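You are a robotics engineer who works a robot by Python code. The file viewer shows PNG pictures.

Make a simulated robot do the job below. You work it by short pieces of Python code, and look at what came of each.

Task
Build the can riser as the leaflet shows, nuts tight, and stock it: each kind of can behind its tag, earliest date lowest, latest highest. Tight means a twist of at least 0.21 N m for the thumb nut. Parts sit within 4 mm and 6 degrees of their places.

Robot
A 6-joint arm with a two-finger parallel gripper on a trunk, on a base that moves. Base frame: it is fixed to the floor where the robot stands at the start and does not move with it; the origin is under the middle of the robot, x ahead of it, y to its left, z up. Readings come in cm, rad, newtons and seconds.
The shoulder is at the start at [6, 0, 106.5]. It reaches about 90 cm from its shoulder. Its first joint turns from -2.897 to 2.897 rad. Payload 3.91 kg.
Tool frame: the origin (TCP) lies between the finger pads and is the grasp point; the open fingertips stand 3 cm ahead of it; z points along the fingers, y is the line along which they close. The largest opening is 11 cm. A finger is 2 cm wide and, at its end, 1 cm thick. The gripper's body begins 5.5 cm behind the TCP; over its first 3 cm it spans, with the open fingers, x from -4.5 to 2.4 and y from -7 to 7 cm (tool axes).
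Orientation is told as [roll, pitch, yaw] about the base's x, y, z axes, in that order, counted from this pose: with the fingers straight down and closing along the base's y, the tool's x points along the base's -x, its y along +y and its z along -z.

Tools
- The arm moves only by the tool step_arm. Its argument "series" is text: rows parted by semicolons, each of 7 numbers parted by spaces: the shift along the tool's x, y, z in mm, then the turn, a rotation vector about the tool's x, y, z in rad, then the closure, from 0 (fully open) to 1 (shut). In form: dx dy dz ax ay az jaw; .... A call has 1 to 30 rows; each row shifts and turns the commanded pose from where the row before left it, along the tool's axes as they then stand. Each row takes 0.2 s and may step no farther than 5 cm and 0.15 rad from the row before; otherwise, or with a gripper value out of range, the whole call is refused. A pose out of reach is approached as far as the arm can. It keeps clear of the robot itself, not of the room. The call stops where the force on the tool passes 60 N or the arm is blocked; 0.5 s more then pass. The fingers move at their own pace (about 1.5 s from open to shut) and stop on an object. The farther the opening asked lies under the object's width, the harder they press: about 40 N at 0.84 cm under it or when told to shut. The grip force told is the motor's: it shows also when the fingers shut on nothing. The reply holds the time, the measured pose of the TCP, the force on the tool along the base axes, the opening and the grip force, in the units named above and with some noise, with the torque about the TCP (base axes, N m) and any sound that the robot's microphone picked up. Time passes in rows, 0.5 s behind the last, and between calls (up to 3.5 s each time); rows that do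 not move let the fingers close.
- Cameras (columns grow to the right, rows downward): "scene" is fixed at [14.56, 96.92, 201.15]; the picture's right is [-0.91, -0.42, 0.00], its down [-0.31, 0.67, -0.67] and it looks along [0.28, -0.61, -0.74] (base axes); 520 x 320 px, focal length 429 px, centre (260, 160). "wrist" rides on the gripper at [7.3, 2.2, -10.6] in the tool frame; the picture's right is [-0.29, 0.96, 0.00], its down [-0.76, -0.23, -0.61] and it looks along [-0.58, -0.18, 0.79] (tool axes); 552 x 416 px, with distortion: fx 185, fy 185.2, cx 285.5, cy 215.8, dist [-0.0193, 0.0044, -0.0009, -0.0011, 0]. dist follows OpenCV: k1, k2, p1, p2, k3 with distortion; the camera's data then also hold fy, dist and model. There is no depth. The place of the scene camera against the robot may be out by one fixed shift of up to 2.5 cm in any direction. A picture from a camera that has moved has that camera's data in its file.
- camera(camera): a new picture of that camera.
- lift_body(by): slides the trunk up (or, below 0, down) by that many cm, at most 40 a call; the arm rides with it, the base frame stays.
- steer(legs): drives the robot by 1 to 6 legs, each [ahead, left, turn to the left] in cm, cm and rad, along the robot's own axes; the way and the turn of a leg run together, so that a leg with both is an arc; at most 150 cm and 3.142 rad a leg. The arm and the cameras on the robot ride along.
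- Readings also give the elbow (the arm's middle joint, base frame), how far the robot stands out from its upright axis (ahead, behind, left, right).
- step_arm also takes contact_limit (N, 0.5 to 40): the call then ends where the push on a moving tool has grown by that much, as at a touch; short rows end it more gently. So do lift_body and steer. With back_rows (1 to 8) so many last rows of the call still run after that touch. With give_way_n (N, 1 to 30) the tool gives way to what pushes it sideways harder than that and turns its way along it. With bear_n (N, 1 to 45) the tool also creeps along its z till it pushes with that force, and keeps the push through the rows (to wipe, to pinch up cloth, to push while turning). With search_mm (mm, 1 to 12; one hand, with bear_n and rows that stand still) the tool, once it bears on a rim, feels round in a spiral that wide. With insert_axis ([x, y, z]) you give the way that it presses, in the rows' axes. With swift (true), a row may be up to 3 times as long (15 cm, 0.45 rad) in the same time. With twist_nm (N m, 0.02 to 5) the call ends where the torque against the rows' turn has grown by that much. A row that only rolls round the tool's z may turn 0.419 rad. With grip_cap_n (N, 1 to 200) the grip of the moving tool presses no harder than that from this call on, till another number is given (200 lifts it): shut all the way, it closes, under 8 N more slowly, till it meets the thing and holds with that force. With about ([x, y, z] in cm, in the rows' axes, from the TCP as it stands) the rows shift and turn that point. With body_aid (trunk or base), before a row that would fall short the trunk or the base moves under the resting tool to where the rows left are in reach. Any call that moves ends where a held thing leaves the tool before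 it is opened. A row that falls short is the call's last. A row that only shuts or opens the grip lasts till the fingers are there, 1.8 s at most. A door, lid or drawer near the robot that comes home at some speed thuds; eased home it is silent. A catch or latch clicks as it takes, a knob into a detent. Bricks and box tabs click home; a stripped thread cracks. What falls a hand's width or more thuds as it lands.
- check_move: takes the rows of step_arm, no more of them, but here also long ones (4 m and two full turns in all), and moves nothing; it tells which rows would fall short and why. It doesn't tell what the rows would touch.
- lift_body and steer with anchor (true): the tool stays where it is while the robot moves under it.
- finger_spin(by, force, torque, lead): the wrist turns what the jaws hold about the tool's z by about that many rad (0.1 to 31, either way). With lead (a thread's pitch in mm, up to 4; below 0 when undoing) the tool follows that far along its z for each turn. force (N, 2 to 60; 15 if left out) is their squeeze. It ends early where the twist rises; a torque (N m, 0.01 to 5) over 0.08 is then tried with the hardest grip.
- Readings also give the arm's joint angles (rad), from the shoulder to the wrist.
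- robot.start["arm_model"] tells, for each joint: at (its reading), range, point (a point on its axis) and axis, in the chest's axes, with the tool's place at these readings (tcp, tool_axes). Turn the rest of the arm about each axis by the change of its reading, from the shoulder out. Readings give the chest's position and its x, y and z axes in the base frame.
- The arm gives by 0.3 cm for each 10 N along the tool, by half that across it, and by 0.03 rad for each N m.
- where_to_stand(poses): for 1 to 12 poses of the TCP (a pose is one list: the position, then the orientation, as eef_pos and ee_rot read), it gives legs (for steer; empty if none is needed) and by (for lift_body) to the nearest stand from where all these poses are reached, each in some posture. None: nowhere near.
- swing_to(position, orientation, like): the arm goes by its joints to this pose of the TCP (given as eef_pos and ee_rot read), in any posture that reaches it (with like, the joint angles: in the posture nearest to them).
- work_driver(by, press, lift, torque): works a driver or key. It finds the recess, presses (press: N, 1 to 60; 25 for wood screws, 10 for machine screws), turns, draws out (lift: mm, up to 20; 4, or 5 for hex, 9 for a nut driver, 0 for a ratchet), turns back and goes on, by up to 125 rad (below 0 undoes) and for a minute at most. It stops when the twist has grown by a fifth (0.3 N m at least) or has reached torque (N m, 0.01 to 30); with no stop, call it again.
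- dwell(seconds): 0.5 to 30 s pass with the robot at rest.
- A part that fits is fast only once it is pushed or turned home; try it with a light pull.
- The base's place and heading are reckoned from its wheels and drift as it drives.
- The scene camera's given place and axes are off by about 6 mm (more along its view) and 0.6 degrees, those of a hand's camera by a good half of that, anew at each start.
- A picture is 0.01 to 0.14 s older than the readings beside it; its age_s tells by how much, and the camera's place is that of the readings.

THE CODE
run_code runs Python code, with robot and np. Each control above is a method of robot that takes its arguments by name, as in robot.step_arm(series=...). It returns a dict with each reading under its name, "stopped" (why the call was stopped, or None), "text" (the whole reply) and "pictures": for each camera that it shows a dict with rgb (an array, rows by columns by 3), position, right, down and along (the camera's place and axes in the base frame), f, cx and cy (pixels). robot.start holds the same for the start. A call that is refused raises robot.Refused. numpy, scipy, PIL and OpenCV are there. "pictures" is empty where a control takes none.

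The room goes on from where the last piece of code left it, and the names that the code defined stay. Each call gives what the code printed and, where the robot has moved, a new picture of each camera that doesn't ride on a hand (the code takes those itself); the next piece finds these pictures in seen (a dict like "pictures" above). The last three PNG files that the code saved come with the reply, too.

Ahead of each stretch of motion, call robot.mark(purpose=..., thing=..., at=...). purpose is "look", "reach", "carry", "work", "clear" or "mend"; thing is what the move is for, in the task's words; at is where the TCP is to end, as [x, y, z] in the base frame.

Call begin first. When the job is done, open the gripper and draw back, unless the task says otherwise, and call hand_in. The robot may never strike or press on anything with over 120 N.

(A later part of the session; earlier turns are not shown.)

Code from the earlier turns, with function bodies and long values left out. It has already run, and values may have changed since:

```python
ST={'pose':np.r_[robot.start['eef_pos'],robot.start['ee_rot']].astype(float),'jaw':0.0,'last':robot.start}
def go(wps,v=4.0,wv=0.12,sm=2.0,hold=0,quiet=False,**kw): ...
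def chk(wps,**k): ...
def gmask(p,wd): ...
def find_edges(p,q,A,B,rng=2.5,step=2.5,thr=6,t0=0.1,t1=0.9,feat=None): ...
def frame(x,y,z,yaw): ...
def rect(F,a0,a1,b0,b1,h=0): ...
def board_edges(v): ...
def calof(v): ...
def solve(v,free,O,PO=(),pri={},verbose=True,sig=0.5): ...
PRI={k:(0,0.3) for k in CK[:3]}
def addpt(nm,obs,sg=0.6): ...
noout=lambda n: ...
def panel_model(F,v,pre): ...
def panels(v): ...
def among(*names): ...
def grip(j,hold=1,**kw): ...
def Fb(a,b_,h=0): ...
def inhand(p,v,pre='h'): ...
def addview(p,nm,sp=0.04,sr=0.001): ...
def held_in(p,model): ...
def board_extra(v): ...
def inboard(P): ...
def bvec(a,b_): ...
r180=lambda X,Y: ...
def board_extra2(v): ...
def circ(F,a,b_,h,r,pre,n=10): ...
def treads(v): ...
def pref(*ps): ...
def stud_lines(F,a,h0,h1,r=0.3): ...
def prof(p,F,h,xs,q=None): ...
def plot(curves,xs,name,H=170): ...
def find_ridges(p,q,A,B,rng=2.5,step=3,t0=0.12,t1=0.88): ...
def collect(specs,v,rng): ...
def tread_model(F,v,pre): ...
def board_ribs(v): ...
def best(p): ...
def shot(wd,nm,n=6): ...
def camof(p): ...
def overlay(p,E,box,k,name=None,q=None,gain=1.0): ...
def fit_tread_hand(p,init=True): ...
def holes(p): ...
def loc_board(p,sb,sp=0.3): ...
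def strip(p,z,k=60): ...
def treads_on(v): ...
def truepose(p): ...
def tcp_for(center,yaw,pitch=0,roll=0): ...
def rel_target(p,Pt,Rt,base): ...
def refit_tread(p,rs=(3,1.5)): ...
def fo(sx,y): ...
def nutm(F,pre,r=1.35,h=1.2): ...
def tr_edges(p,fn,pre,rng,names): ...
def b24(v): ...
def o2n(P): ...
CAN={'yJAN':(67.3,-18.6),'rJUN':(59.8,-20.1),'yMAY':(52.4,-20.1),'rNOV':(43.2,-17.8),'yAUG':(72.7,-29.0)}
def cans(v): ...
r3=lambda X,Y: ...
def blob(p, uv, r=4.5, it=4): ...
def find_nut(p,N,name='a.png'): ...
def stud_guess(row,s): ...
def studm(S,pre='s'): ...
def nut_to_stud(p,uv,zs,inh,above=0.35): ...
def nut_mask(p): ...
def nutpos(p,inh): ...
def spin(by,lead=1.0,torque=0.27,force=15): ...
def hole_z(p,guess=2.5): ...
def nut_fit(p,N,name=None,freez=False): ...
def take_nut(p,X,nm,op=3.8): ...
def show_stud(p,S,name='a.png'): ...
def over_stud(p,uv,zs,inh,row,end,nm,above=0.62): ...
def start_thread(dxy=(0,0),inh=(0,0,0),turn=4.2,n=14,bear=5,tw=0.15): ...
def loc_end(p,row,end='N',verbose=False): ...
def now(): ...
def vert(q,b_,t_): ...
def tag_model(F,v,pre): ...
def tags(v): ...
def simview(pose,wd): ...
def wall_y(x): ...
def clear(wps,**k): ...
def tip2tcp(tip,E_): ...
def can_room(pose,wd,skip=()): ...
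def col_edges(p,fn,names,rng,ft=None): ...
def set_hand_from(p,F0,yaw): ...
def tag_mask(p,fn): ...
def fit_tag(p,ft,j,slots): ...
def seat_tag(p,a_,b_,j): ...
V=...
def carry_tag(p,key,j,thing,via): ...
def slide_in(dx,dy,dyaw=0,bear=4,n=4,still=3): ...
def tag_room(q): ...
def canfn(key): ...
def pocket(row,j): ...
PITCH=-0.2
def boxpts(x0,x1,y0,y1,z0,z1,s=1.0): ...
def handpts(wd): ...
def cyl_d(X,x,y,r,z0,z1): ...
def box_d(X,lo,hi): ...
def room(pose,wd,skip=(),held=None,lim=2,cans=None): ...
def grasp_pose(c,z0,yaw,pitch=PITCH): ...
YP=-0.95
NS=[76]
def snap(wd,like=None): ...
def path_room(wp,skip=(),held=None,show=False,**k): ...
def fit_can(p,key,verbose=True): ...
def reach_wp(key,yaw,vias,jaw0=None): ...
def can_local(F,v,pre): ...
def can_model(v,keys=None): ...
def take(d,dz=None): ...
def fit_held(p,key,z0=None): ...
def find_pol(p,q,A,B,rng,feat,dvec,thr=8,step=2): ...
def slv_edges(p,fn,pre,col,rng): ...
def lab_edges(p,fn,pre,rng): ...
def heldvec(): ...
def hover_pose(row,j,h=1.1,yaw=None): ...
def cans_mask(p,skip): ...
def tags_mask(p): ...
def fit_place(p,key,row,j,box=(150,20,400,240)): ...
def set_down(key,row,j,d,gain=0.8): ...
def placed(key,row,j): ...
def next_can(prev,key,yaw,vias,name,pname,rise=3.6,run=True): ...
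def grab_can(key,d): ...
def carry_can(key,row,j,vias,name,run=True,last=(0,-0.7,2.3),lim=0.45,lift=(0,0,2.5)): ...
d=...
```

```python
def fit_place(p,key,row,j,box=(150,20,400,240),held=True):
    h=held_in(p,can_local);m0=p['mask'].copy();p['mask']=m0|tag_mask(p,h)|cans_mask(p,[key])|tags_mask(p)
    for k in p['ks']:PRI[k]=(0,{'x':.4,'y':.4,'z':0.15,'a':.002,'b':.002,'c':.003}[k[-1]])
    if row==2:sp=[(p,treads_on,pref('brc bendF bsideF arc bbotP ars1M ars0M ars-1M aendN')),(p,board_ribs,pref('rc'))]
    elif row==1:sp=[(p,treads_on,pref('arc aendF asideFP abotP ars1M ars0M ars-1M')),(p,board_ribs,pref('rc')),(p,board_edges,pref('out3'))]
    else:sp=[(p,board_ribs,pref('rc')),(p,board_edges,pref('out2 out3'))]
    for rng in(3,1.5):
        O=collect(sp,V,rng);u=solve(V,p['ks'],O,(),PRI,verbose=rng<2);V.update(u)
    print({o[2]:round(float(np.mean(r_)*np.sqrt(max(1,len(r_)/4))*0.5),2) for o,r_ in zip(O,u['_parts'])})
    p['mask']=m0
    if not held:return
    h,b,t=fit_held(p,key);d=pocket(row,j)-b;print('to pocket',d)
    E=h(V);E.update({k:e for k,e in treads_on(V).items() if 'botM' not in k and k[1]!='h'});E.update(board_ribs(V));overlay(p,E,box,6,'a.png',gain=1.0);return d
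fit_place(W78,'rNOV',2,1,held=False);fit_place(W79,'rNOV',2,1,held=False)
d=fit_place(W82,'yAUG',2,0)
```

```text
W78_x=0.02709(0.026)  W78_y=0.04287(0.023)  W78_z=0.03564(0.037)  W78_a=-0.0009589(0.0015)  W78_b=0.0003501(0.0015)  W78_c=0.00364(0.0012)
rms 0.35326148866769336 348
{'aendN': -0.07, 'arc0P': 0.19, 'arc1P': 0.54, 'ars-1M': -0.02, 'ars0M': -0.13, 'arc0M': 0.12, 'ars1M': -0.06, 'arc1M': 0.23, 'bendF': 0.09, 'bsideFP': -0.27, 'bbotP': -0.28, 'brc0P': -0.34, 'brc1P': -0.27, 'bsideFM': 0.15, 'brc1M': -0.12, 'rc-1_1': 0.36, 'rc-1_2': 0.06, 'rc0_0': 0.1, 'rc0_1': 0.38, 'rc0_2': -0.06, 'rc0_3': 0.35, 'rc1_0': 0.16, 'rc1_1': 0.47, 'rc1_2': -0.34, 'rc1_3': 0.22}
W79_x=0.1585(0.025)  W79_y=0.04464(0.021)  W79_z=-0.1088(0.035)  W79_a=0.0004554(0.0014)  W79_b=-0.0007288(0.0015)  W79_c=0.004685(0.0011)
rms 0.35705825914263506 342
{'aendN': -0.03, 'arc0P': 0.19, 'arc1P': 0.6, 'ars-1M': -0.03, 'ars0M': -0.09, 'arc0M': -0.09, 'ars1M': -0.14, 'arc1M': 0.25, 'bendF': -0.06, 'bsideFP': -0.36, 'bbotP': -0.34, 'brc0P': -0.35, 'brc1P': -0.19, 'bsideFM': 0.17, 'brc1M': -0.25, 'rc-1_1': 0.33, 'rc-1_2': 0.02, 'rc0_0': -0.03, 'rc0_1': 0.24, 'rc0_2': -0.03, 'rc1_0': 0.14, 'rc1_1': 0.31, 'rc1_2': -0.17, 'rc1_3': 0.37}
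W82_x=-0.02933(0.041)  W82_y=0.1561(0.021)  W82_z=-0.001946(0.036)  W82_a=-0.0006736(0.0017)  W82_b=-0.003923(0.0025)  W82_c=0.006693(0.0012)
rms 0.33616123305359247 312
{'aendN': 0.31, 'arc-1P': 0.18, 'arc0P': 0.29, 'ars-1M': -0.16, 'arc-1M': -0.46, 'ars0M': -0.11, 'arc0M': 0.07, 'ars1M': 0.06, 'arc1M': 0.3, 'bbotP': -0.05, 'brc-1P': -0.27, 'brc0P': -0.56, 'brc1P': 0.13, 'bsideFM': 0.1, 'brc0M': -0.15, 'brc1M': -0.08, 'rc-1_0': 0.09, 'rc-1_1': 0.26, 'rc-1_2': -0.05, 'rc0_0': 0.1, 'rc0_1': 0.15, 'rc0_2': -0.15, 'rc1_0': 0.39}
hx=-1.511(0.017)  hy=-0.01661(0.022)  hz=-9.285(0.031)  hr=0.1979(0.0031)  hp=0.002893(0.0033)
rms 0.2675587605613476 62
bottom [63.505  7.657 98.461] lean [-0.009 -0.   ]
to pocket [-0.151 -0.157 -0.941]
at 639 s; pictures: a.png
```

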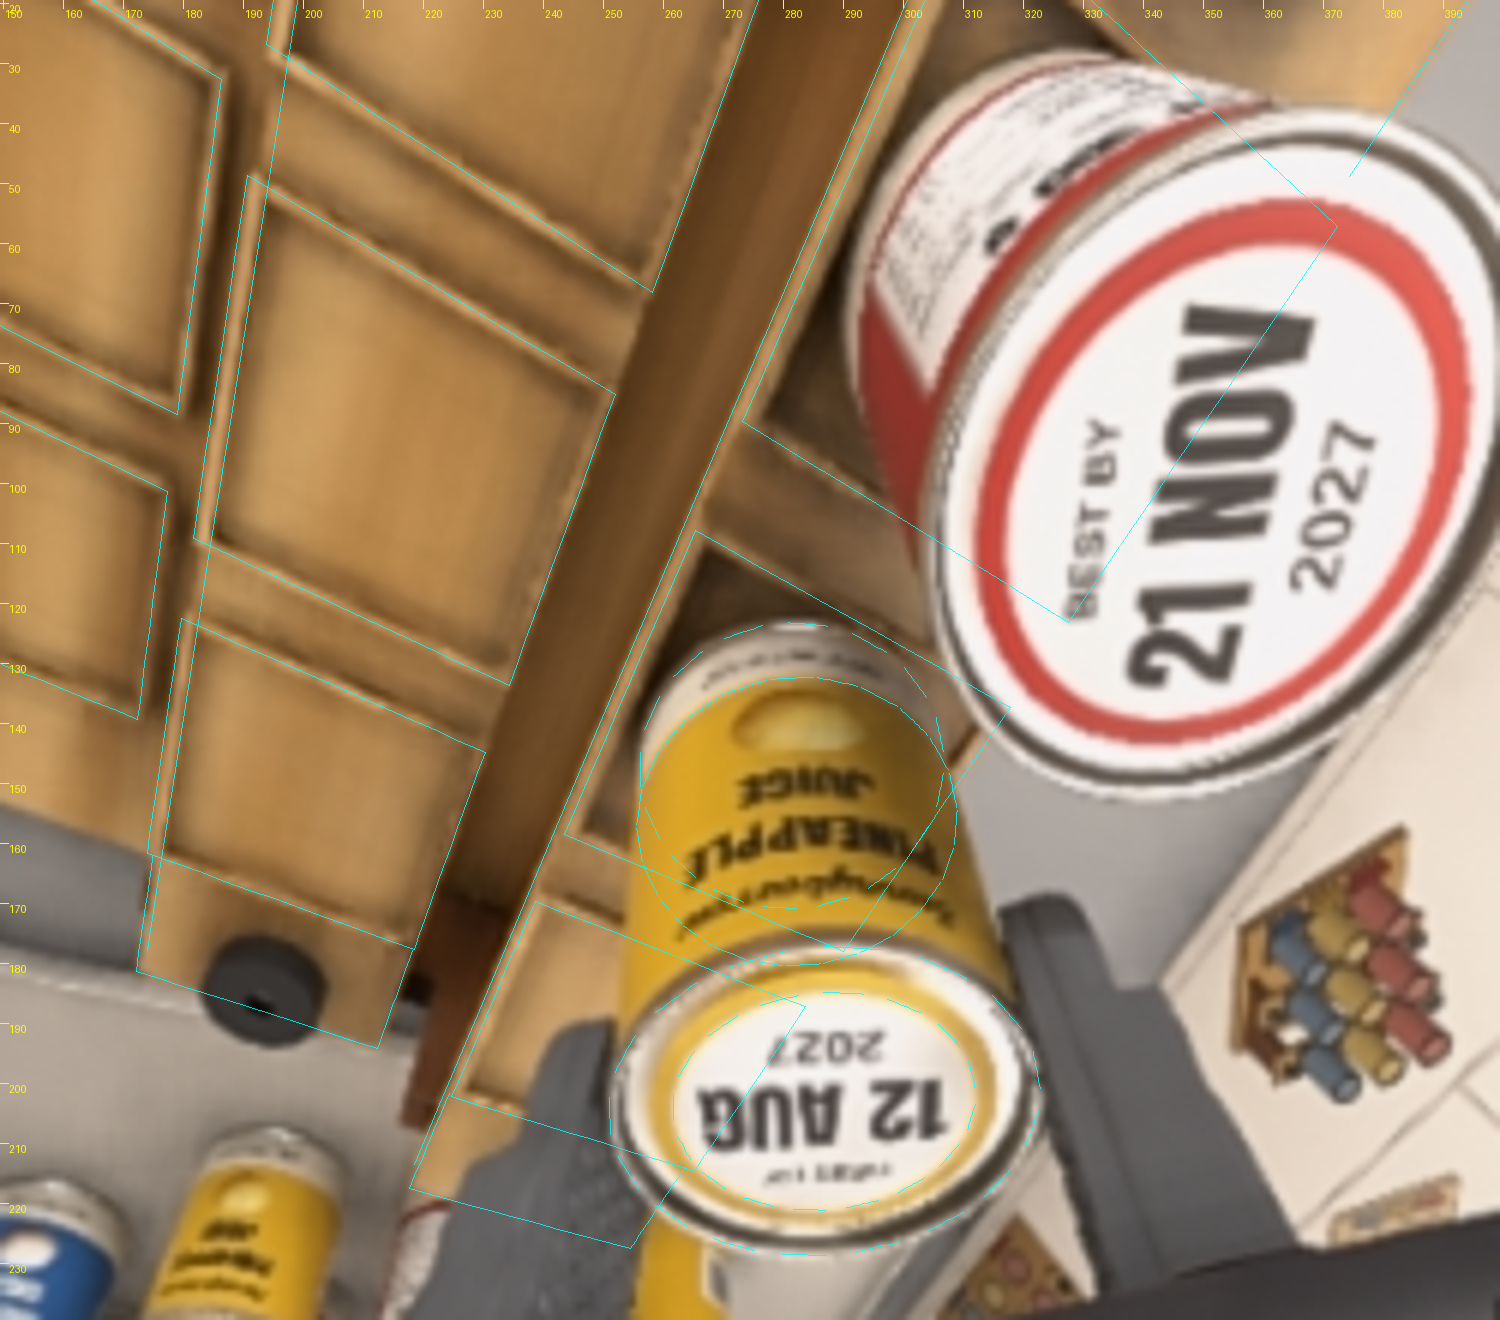

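```python
left=set_down('yAUG',2,0,d)
p=snap(5.2,'W82');d=fit_place(p,'yAUG',2,0)
```

```text
t 640.5 pos [63.09, 7.61, 106.96] rot [0.007, -0.2, -0.95] F [0.2, 0.5, -0.1] T [0.04, 0.07, -0.06] w 5.17 gf 23.2 stop stopped in row 6: the force on the tool changed by as much as was asked; the commanded pose now lies on the row's line, as far along as the tool got
   > joints allow a turn about the tool's z of: [1.745, -4.189]
   > stopped in row 6: the force on the tool changed by as much as was asked; the commanded pose now lies on the row's line, as far along as the tool got
bottom over pocket floor -0.06933086824170687
W83_x=0.02413(0.028)  W83_y=0.05432(0.021)  W83_z=0.08719(0.029)  W83_a=-0.001918(0.0019)  W83_b=-0.001578(0.0016)  W83_c=0.004757(0.0012)
rms 0.34116108829940106 360
{'aendN': -0.08, 'arc-1P': 0.17, 'arc0P': 0.31, 'ars-1M': -0.12, 'arc-1M': -0.25, 'ars0M': -0.02, 'arc0M': 0.1, 'ars1M': 0.08, 'arc1M': 0.25, 'bbotP': -0.06, 'brc-1P': -0.35, 'brc0P': -0.45, 'brc1P': 0.13, 'bsideFM': 0.19, 'brc0M': 0.11, 'brc1M': -0.14, 'rc-1_0': -0.08, 'rc-1_1': 0.57, 'rc-1_2': 0.03, 'rc-1_3': 0.21, 'rc0_0': 0.13, 'rc0_1': 0.45, 'rc0_2': -0.29, 'rc0_3': 0.12}
hx=-1.508(0.017)  hy=-0.01011(0.021)  hz=-9.285(0.031)  hr=0.1975(0.0031)  hp=0.002138(0.0032)
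rms 0.17368932396441075 62
bottom [63.366  7.439 97.539] lean [-0.007 -0.001]
to pocket [-0.012  0.062 -0.02 ]
at 641 s; pictures: scene, a.png
```

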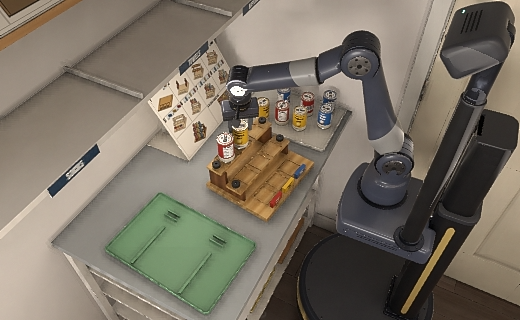

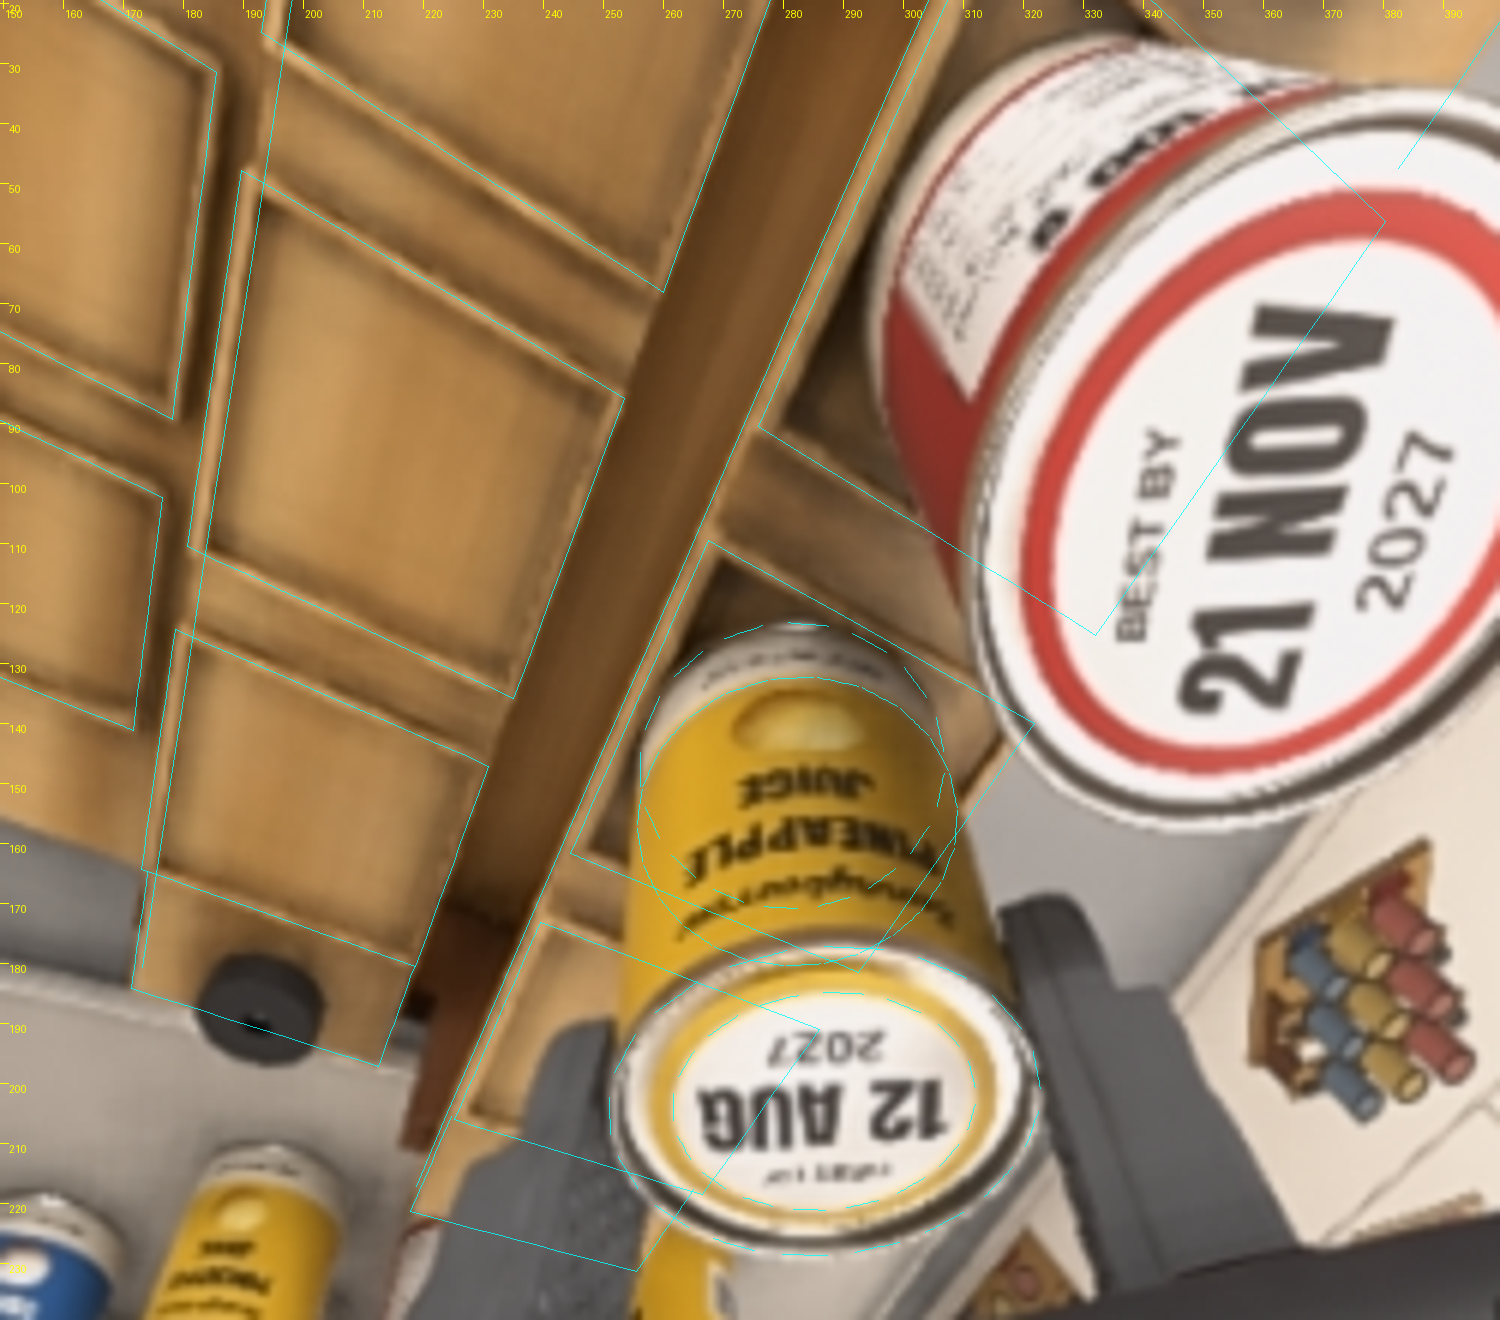

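```python
placed('yAUG',2,0)
d=next_can('yAUG','bOCT',-1.6,[(62,2,110.8,0,PITCH,YP-0.05),(47.5,-26.5,102.5,0,PITCH,-1.58)],'blue can, 02 OCT','yellow can, 12 AUG',rise=3.9)
```

```text
{'rNOV': (1.44, 0), 'yAUG': (0.6, 0), 'bOCT': (0.73, 17), 'rFEB': (1.74, 19)}
20 every row is in reach
t 641.4 pos [63.26, 7.6, 107.12] rot [0.005, -0.201, -0.947] F [0.3, 0.7, 0.8] T [-0.01, 0.0, -0.01] w 6.81 gf 0.0 stop None
   > mean force: [-0.33, 0.02, -0.19]
   > joints allow a turn about the tool's z of: [1.745, -4.189]
t 646.5 pos [45.17, -33.16, 95.97] rot [-0.001, -0.199, -1.601] F [0.3, 0.8, -0.9] T [-0.02, 0.02, 0.0] w 6.81 gf 0.0 stop None
   > joints allow a turn about the tool's z of: [1.92, -4.014]
[ 45.101 -33.052  95.828  -0.001  -0.198  -1.601] [ 45.111 -33.063  95.761   0.     -0.2    -1.6  ]
bOCTx=45.05(0.01)  bOCTy=-33.33(0.011)
rms 0.11662420864365193 37
can at pad, tool axes [ 0.116 -0.041  1.994]
at 646 s; pictures: scene, a.png
```

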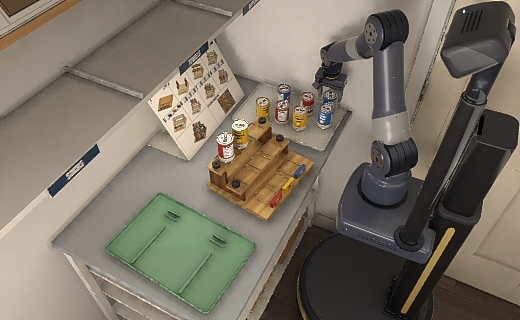

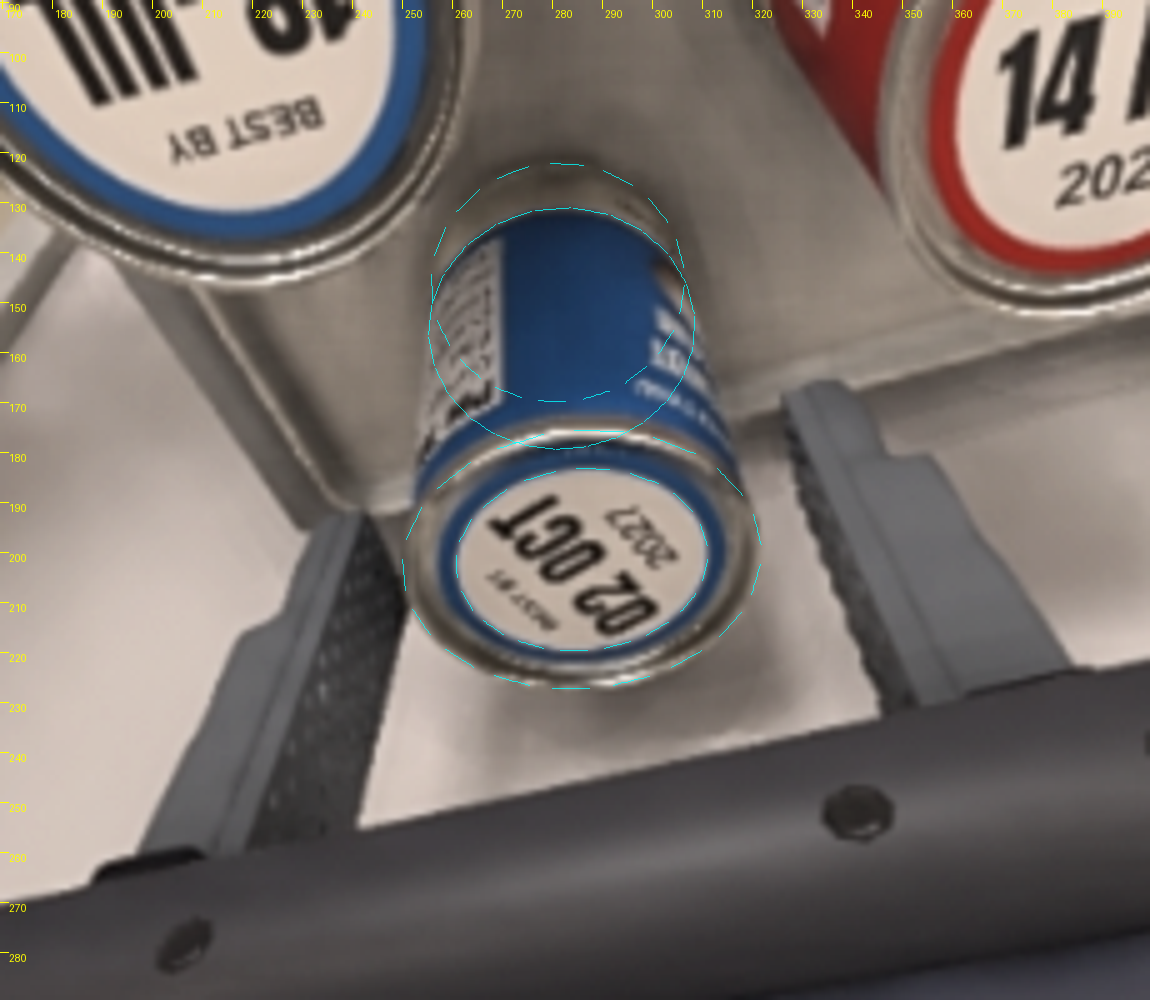

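```python
grab_can('bOCT',d)
d=carry_can('bOCT',2,-1,[(45.3,-32.2,106.3,-1.58),(48.5,-25,109,-1.4),(58,-8,111.3,-1.0)],'blue can, 02 OCT',last=(-0.3,-0.7,2.5))
```

```text
t 647.4 pos [45.11, -33.1, 96.0] rot [-0.003, -0.199, -1.601] F [-0.6, 0.1, 0.1] T [0.0, 0.06, 0.01] w 5.22 gf 22.3 stop None
   > mean force: [-0.07, -0.27, 0.09]
   > joints allow a turn about the tool's z of: [1.92, -4.014]
in hand [-1.572  0.    -9.43 ] [ 0.197 -0.003  1.571]
hx=-1.576(0.017)  hy=-0.009858(0.024)  hz=-9.424(0.032)  hr=0.1968(0.0032)  hp=0.002933(0.0035)
rms 0.2519676092496589 60
bottom [ 45.    -33.32   86.304] lean [ 0.006 -0.   ]
{'nut2': (0.93, 16), 'tread2': (0.5, 18), 'yAUG': (1.8, 18)}
19 every row is in reach
t 652.1 pos [62.02, 0.28, 108.36] rot [-0.002, -0.2, -0.946] F [0.1, 0.4, -2.6] T [0.03, 0.01, 0.02] w 5.18 gf 21.7 stop None
   > joints allow a turn about the tool's z of: [1.92, -4.014]
W86_x=0.04785(0.034)  W86_y=0.0558(0.022)  W86_z=0.09269(0.037)  W86_a=0.0001215(0.0018)  W86_b=-0.001799(0.0018)  W86_c=0.007046(0.0015)
rms 0.3393926003325804 230
{'aendN': 0.28, 'arc-1P': 0.21, 'ars-1M': -0.21, 'arc-1M': -0.23, 'ars0M': -0.08, 'arc0M': 0.07, 'bbotP': 0.01, 'brc-1P': -0.29, 'brc0P': -0.05, 'brc0M': -0.0, 'brc1M': 0.15, 'rc-1_0': -0.06, 'rc-1_1': 0.49, 'rc-1_2': -0.3, 'rc-1_3': 0.13}
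hx=-1.575(0.017)  hy=-0.005914(0.022)  hz=-9.43(0.032)  hr=0.197(0.0032)  hp=0.002335(0.0033)
rms 0.22544094345226898 61
bottom [62.155  0.171 98.789] lean [0.    0.003]
to pocket [-0.069  0.04  -1.27 ]
at 652 s; pictures: scene, b.png, a.png
```

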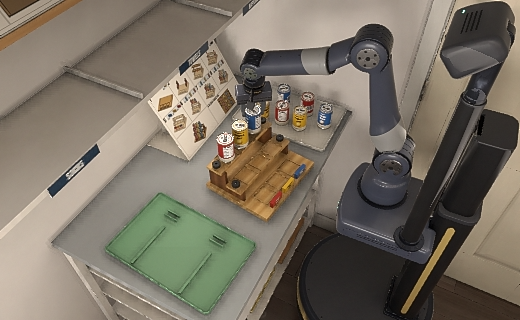

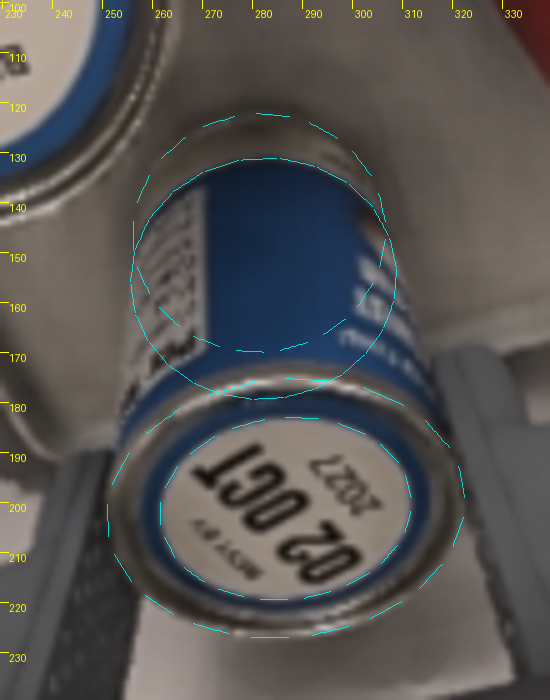

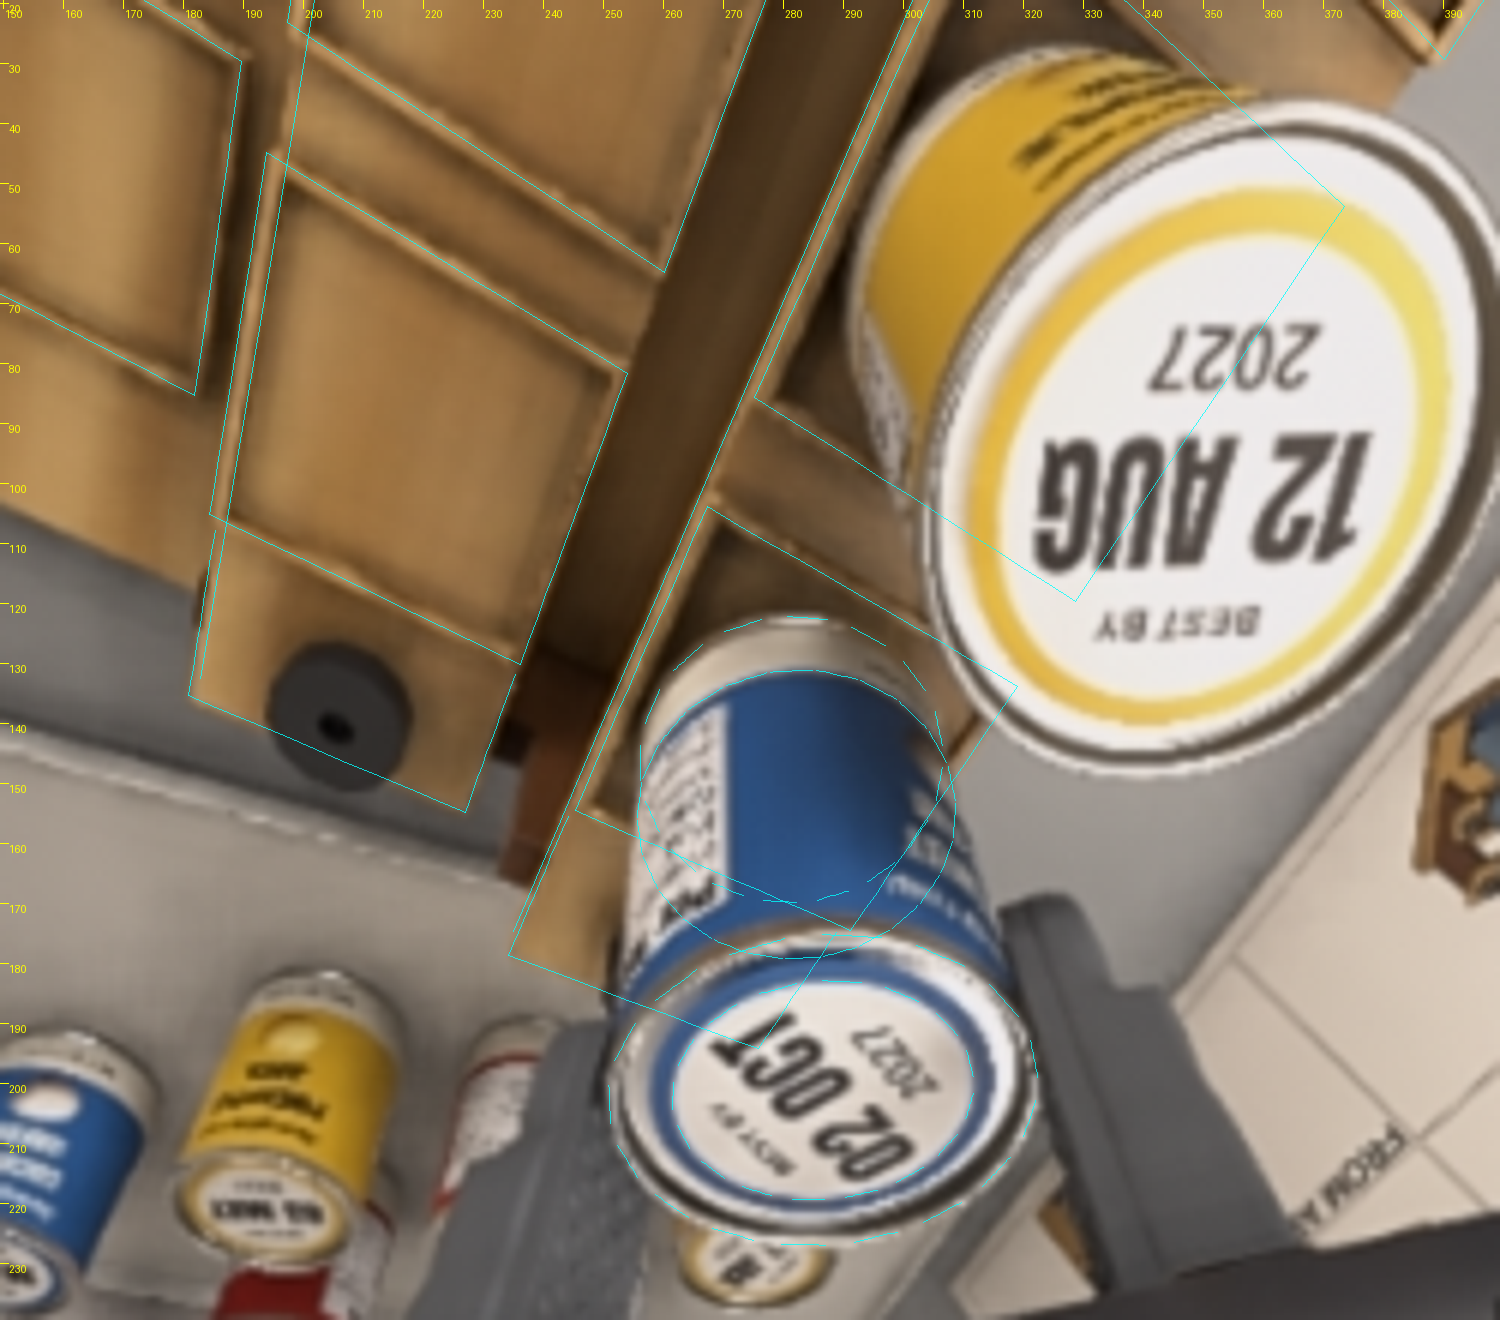

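```python
def finish(key,row,j,d):
    like='W%d'%(NS[0]-1);left=set_down(key,row,j,d);p=snap(5.2,like);d=fit_place(p,key,row,j,box=(200,60,360,240));return d
d=finish('bOCT',2,-1,d)
```

```text
t 654.0 pos [61.87, 0.46, 107.18] rot [-0.002, -0.2, -0.946] F [0.1, -0.2, -1.8] T [0.03, 0.0, 0.01] w 5.18 gf 21.9 stop stopped in row 7: the force on the tool changed by as much as was asked; the commanded pose now lies on the row's line, as far along as the tool got
   > joints allow a turn about the tool's z of: [1.745, -4.014]
   > stopped in row 7: the force on the tool changed by as much as was asked; the commanded pose now lies on the row's line, as far along as the tool got
bottom over pocket floor 0.05831737556353289
W87_x=0.07886(0.035)  W87_y=0.002534(0.02)  W87_z=0.1498(0.037)  W87_a=1.578e-05(0.0017)  W87_b=-0.00274(0.002)  W87_c=0.005648(0.0015)
rms 0.33805149518121297 234
{'aendN': 0.12, 'arc-1P': 0.3, 'ars-1M': -0.18, 'arc-1M': -0.07, 'ars0M': -0.06, 'arc0M': 0.15, 'bbotP': -0.04, 'brc-1P': -0.45, 'brc0P': -0.03, 'brc0M': -0.05, 'brc1M': 0.14, 'rc-1_0': 0.03, 'rc-1_1': 0.41, 'rc-1_2': -0.16, 'rc-1_3': 0.07, 'rc0_0': 0.65}
hx=-1.576(0.017)  hy=0.0012(0.023)  hz=-9.431(0.032)  hr=0.1973(0.0032)  hp=0.001505(0.0034)
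rms 0.2547889629158028 61
bottom [62.149  0.332 97.634] lean [-0.002  0.002]
to pocket [-0.063 -0.121 -0.115]
at 654 s; pictures: scene, a.png
```

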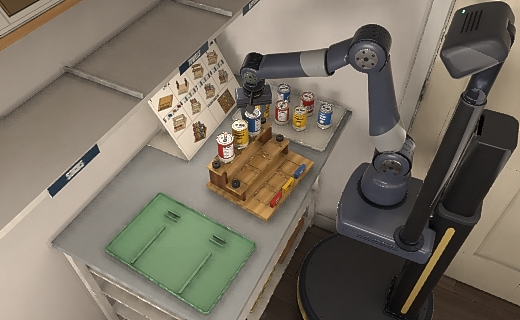

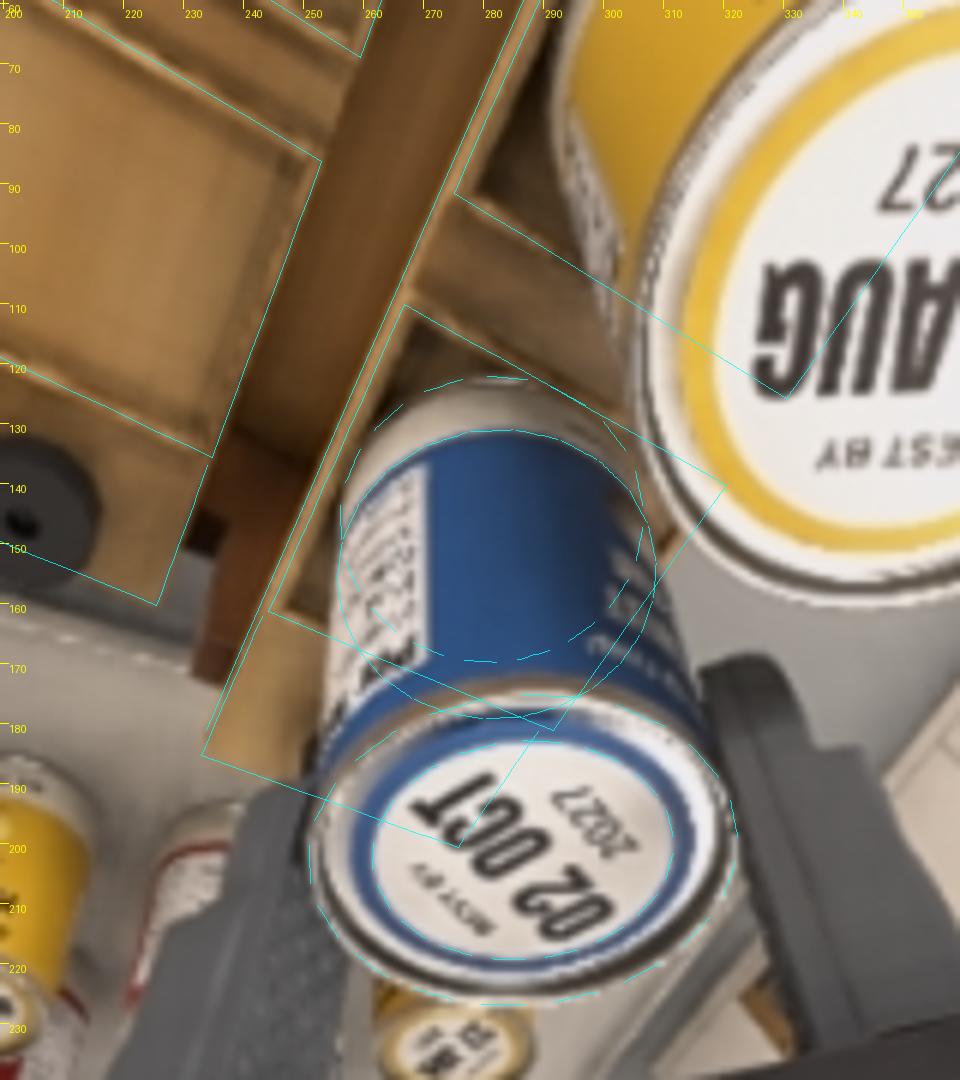

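```python
placed('bOCT',2,-1)
d=next_can('bOCT','rJUN',-0.55,[(61.7,-5.5,110.6,0,PITCH,-0.88),(59.6,-17.5,103.5,0,PITCH,-0.58)],'red can, 09 JUN','blue can, 02 OCT',rise=3.8)
```

```text
{'yAUG': (1.29, 0), 'bOCT': (0.7, 0), 'rJUN': (0.73, 11), 'yJAN': (1.9, 11)}
14 every row is in reach
t 654.6 pos [61.99, 0.45, 107.13] rot [-0.002, -0.2, -0.946] F [0.1, -0.3, 0.0] T [-0.02, 0.0, -0.01] w 6.81 gf 0.1 stop None
   > mean force: [0.22, -0.04, -0.15]
   > joints allow a turn about the tool's z of: [1.745, -4.014]
t 657.9 pos [59.36, -19.96, 96.06] rot [-0.002, -0.201, -0.551] F [-0.5, 0.6, -0.2] T [-0.05, 0.0, 0.0] w 6.81 gf 0.0 stop None
   > joints allow a turn about the tool's z of: [2.793, -3.142]
[ 59.38  -19.982  95.871  -0.002  -0.198  -0.553] [ 59.27  -19.848  95.761   0.     -0.2    -0.55 ]
rJUNx=59.62(0.011)  rJUNy=-20.01(0.011)
rms 0.29429890451669916 37
can at pad, tool axes [0.184 0.105 2.024]
at 658 s; pictures: scene, a.png
```

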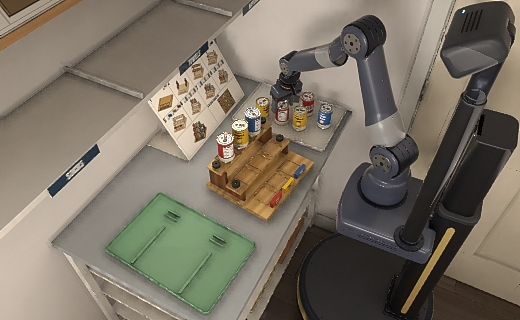

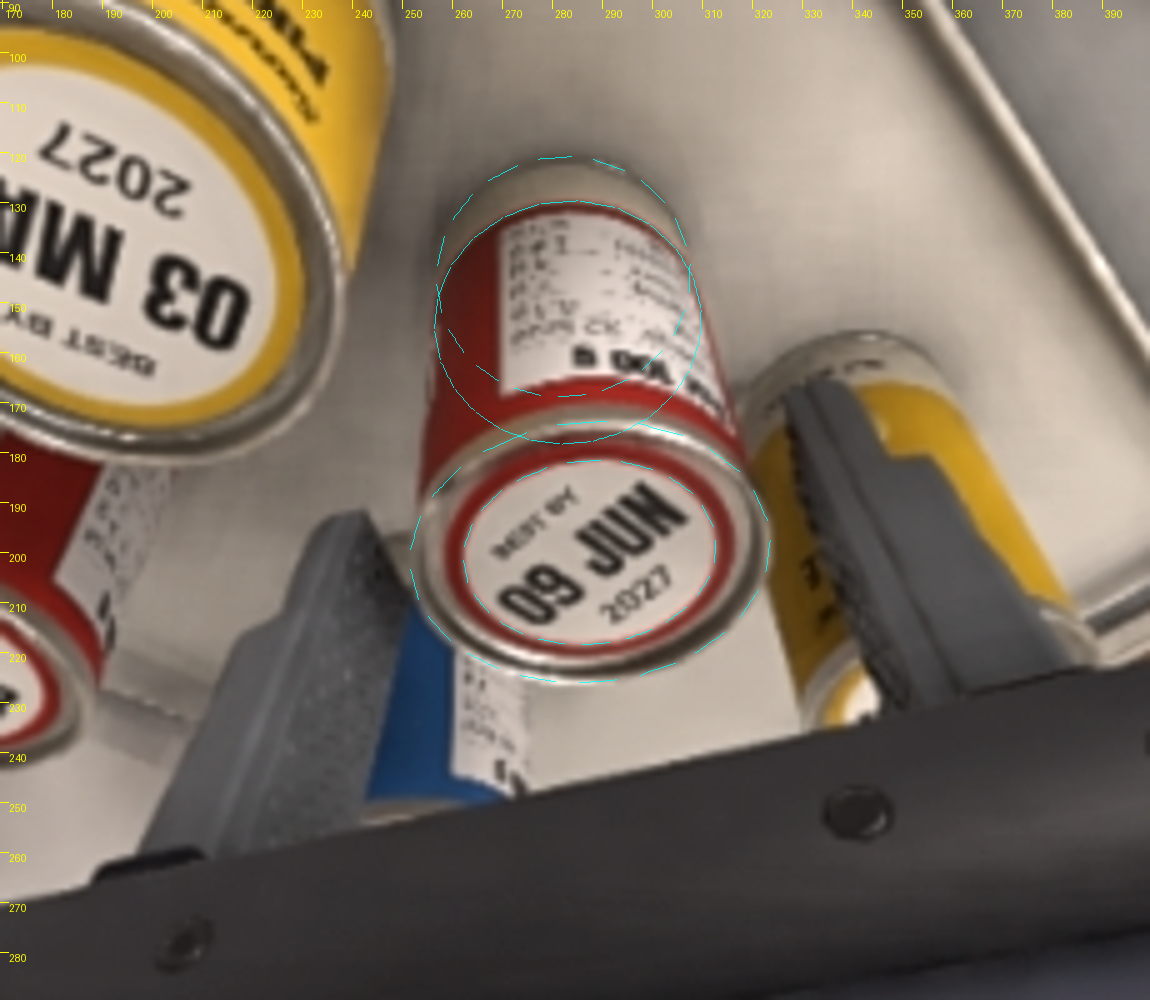

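```python
grab_can('rJUN',d)
d=carry_can('rJUN',1,1,[(58,-16,104,-0.62),(52,-6,107.3,-0.8),(53.2,9,106.7,-0.93)],'red can, 09 JUN',last=(-0.6,-0.7,2.3))
```

```text
t 658.9 pos [59.23, -19.92, 95.92] rot [-0.004, -0.199, -0.551] F [-0.2, 0.1, -0.9] T [-0.01, -0.03, 0.01] w 5.12 gf 23.1 stop None
   > joints allow a turn about the tool's z of: [2.793, -3.142]
in hand [-1.395  0.    -9.343] [ 0.196 -0.001  1.571]
hx=-1.478(0.017)  hy=0.04608(0.023)  hz=-9.258(0.034)  hr=0.196(0.0032)  hp=-0.003925(0.0033)
rms 0.3228477502906577 64
bottom [ 59.518 -19.987  86.368] lean [-0.001 -0.002]
{'yMAY': (1.66, 3), 'rNOV': (1.76, 17), 'tread1': (0.5, 17), 'nut1': (1.01, 17), 'tread2': (1.85, 17)}
18 every row is in reach
t 663.0 pos [57.11, 16.19, 103.55] rot [-0.003, -0.195, -0.957] F [0.6, -0.6, -2.0] T [0.02, -0.02, 0.02] w 5.12 gf 23.4 stop None
   > joints allow a turn about the tool's z of: [1.396, -4.363]
W90_x=0.1145(0.029)  W90_y=0.08614(0.026)  W90_z=0.0775(0.049)  W90_a=-0.0007702(0.002)  W90_b=0.0007461(0.002)  W90_c=0.003472(0.0015)
rms 0.3740080502578104 232
{'aendF': 0.02, 'asideFP': -0.29, 'abotP': -0.51, 'arc0P': 0.24, 'arc1P': 0.3, 'rc-1_1': 0.62, 'rc-1_3': 0.04, 'rc0_0': -0.4, 'rc0_1': 0.28, 'rc0_2': 0.11, 'rc0_3': 0.18, 'rc1_0': 0.15, 'rc1_1': 0.28, 'rc1_2': -0.37, 'rc1_3': 0.43, 'out3': -0.09}
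hx=-1.475(0.017)  hy=0.03506(0.023)  hz=-9.252(0.031)  hr=0.1954(0.0031)  hp=-0.002574(0.0033)
rms 0.16141119848091656 61
bottom [57.34  16.015 94.24 ] lean [ 0.001 -0.   ]
to pocket [-0.152  0.034 -1.268]
at 663 s; pictures: scene, b.png, a.png
```

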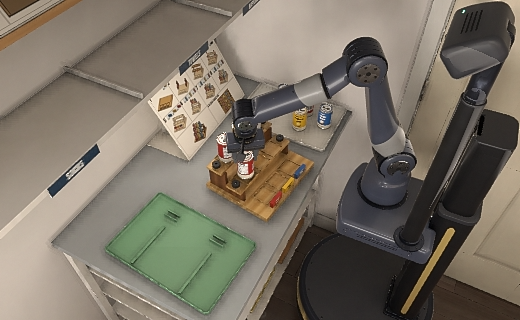

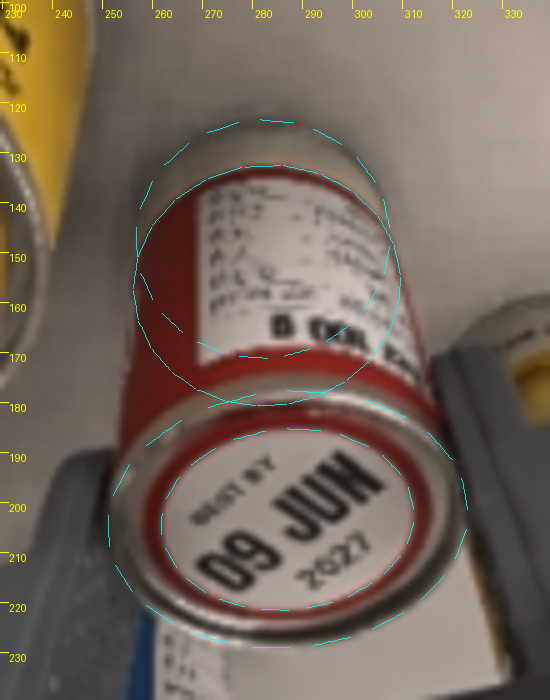

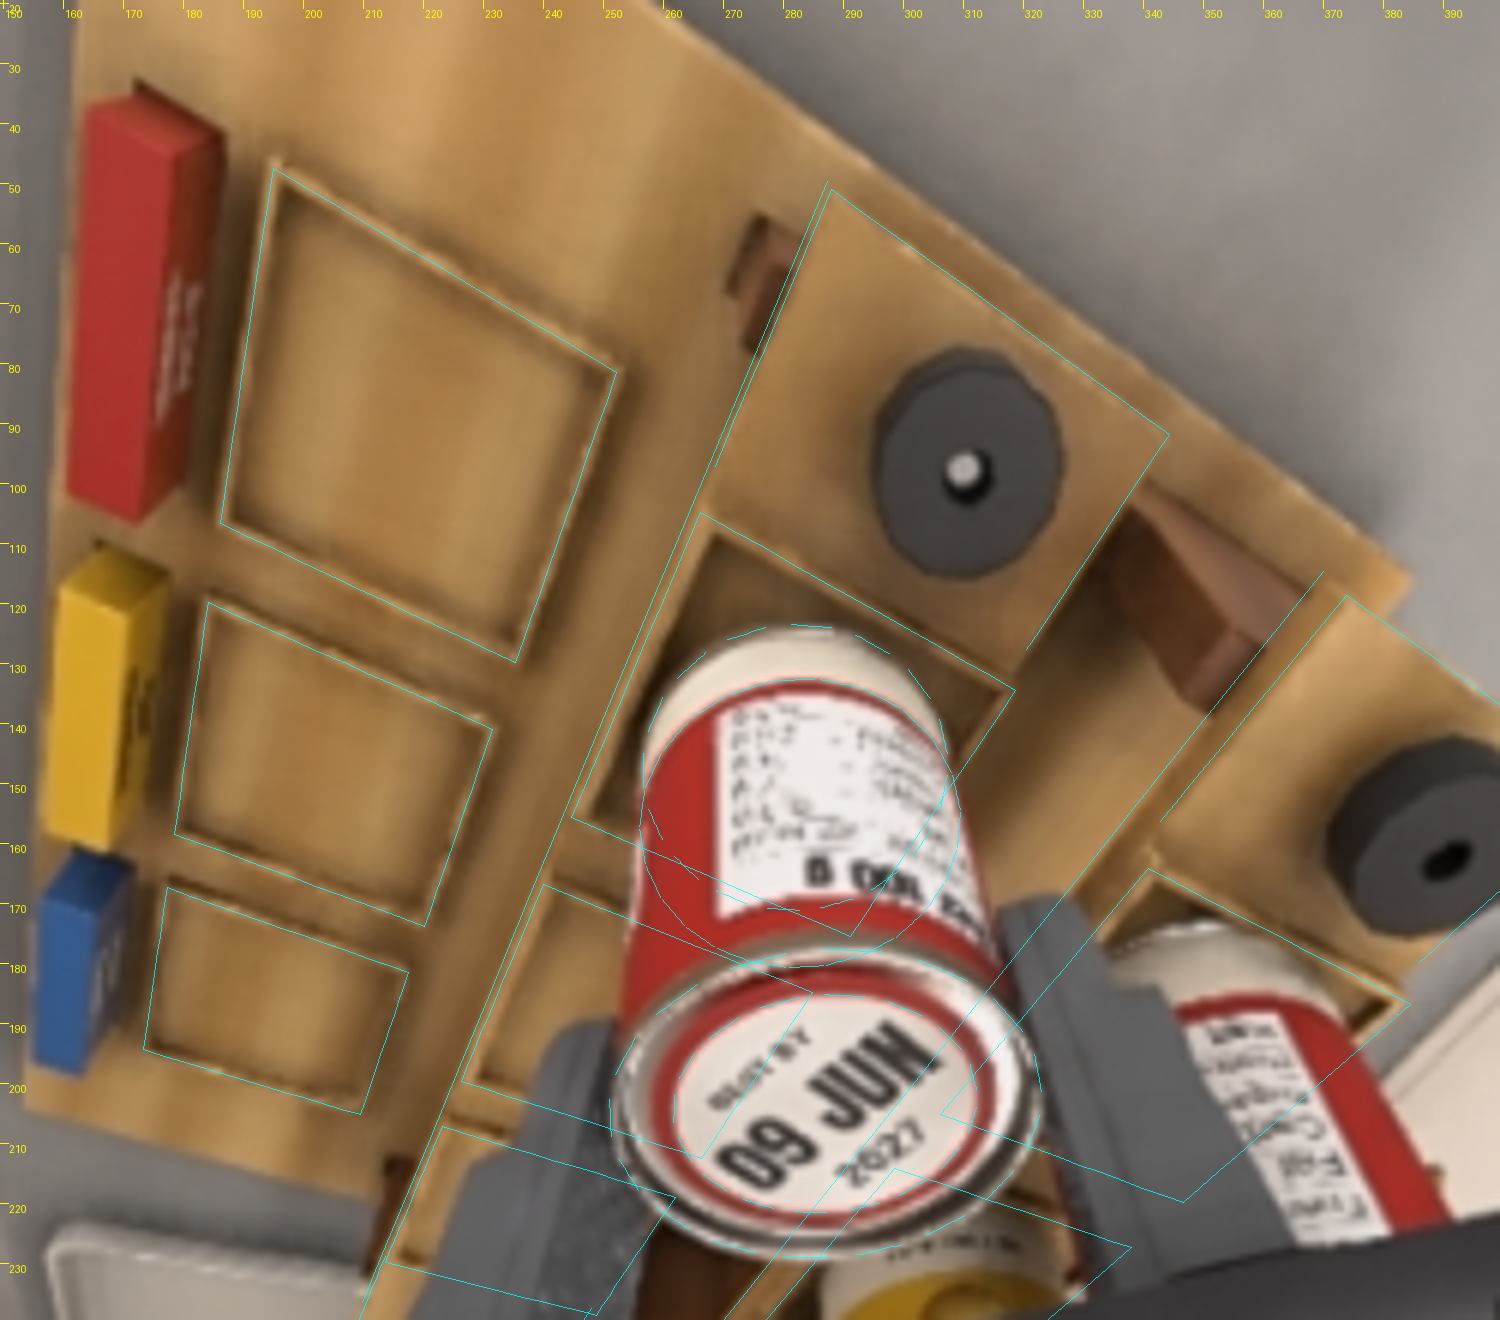

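```python
d=finish('rJUN',1,1,d*np.array([0.9,0.5,1]))
```

```text
t 664.8 pos [57.02, 16.2, 102.47] rot [-0.003, -0.195, -0.957] F [-0.1, 1.6, -0.5] T [0.0, 0.02, -0.01] w 5.12 gf 23.6 stop stopped in row 7: the force on the tool changed by as much as was asked; the commanded pose now lies on the row's line, as far along as the tool got
   > joints allow a turn about the tool's z of: [1.396, -4.538]
   > stopped in row 7: the force on the tool changed by as much as was asked; the commanded pose now lies on the row's line, as far along as the tool got
bottom over pocket floor 0.09706381938990205
W91_x=0.09827(0.026)  W91_y=-0.06616(0.024)  W91_z=0.13(0.046)  W91_a=0.000592(0.0018)  W91_b=-0.0001183(0.0019)  W91_c=0.0008869(0.0013)
rms 0.5119510372957192 223
{'aendF': -0.19, 'asideFP': -0.18, 'abotP': -0.7, 'arc1P': 0.39, 'ars1M': 1.23, 'arc1M': 0.47, 'rc-1_1': 0.5, 'rc-1_3': 0.15, 'rc0_0': -0.33, 'rc0_1': 0.15, 'rc0_2': 0.17, 'rc0_3': 0.21, 'rc1_0': -0.05, 'rc1_1': 0.09, 'rc1_2': -0.38, 'rc1_3': 0.41, 'out3': -0.26}
hx=-1.474(0.017)  hy=0.03609(0.023)  hz=-9.25(0.031)  hr=0.1951(0.0031)  hp=-0.002544(0.0033)
rms 0.1569636633609889 61
bottom [57.27  16.004 93.123] lean [ 0.001 -0.001]
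to pocket [-0.082  0.045 -0.151]
at 665 s; pictures: scene, a.png
```

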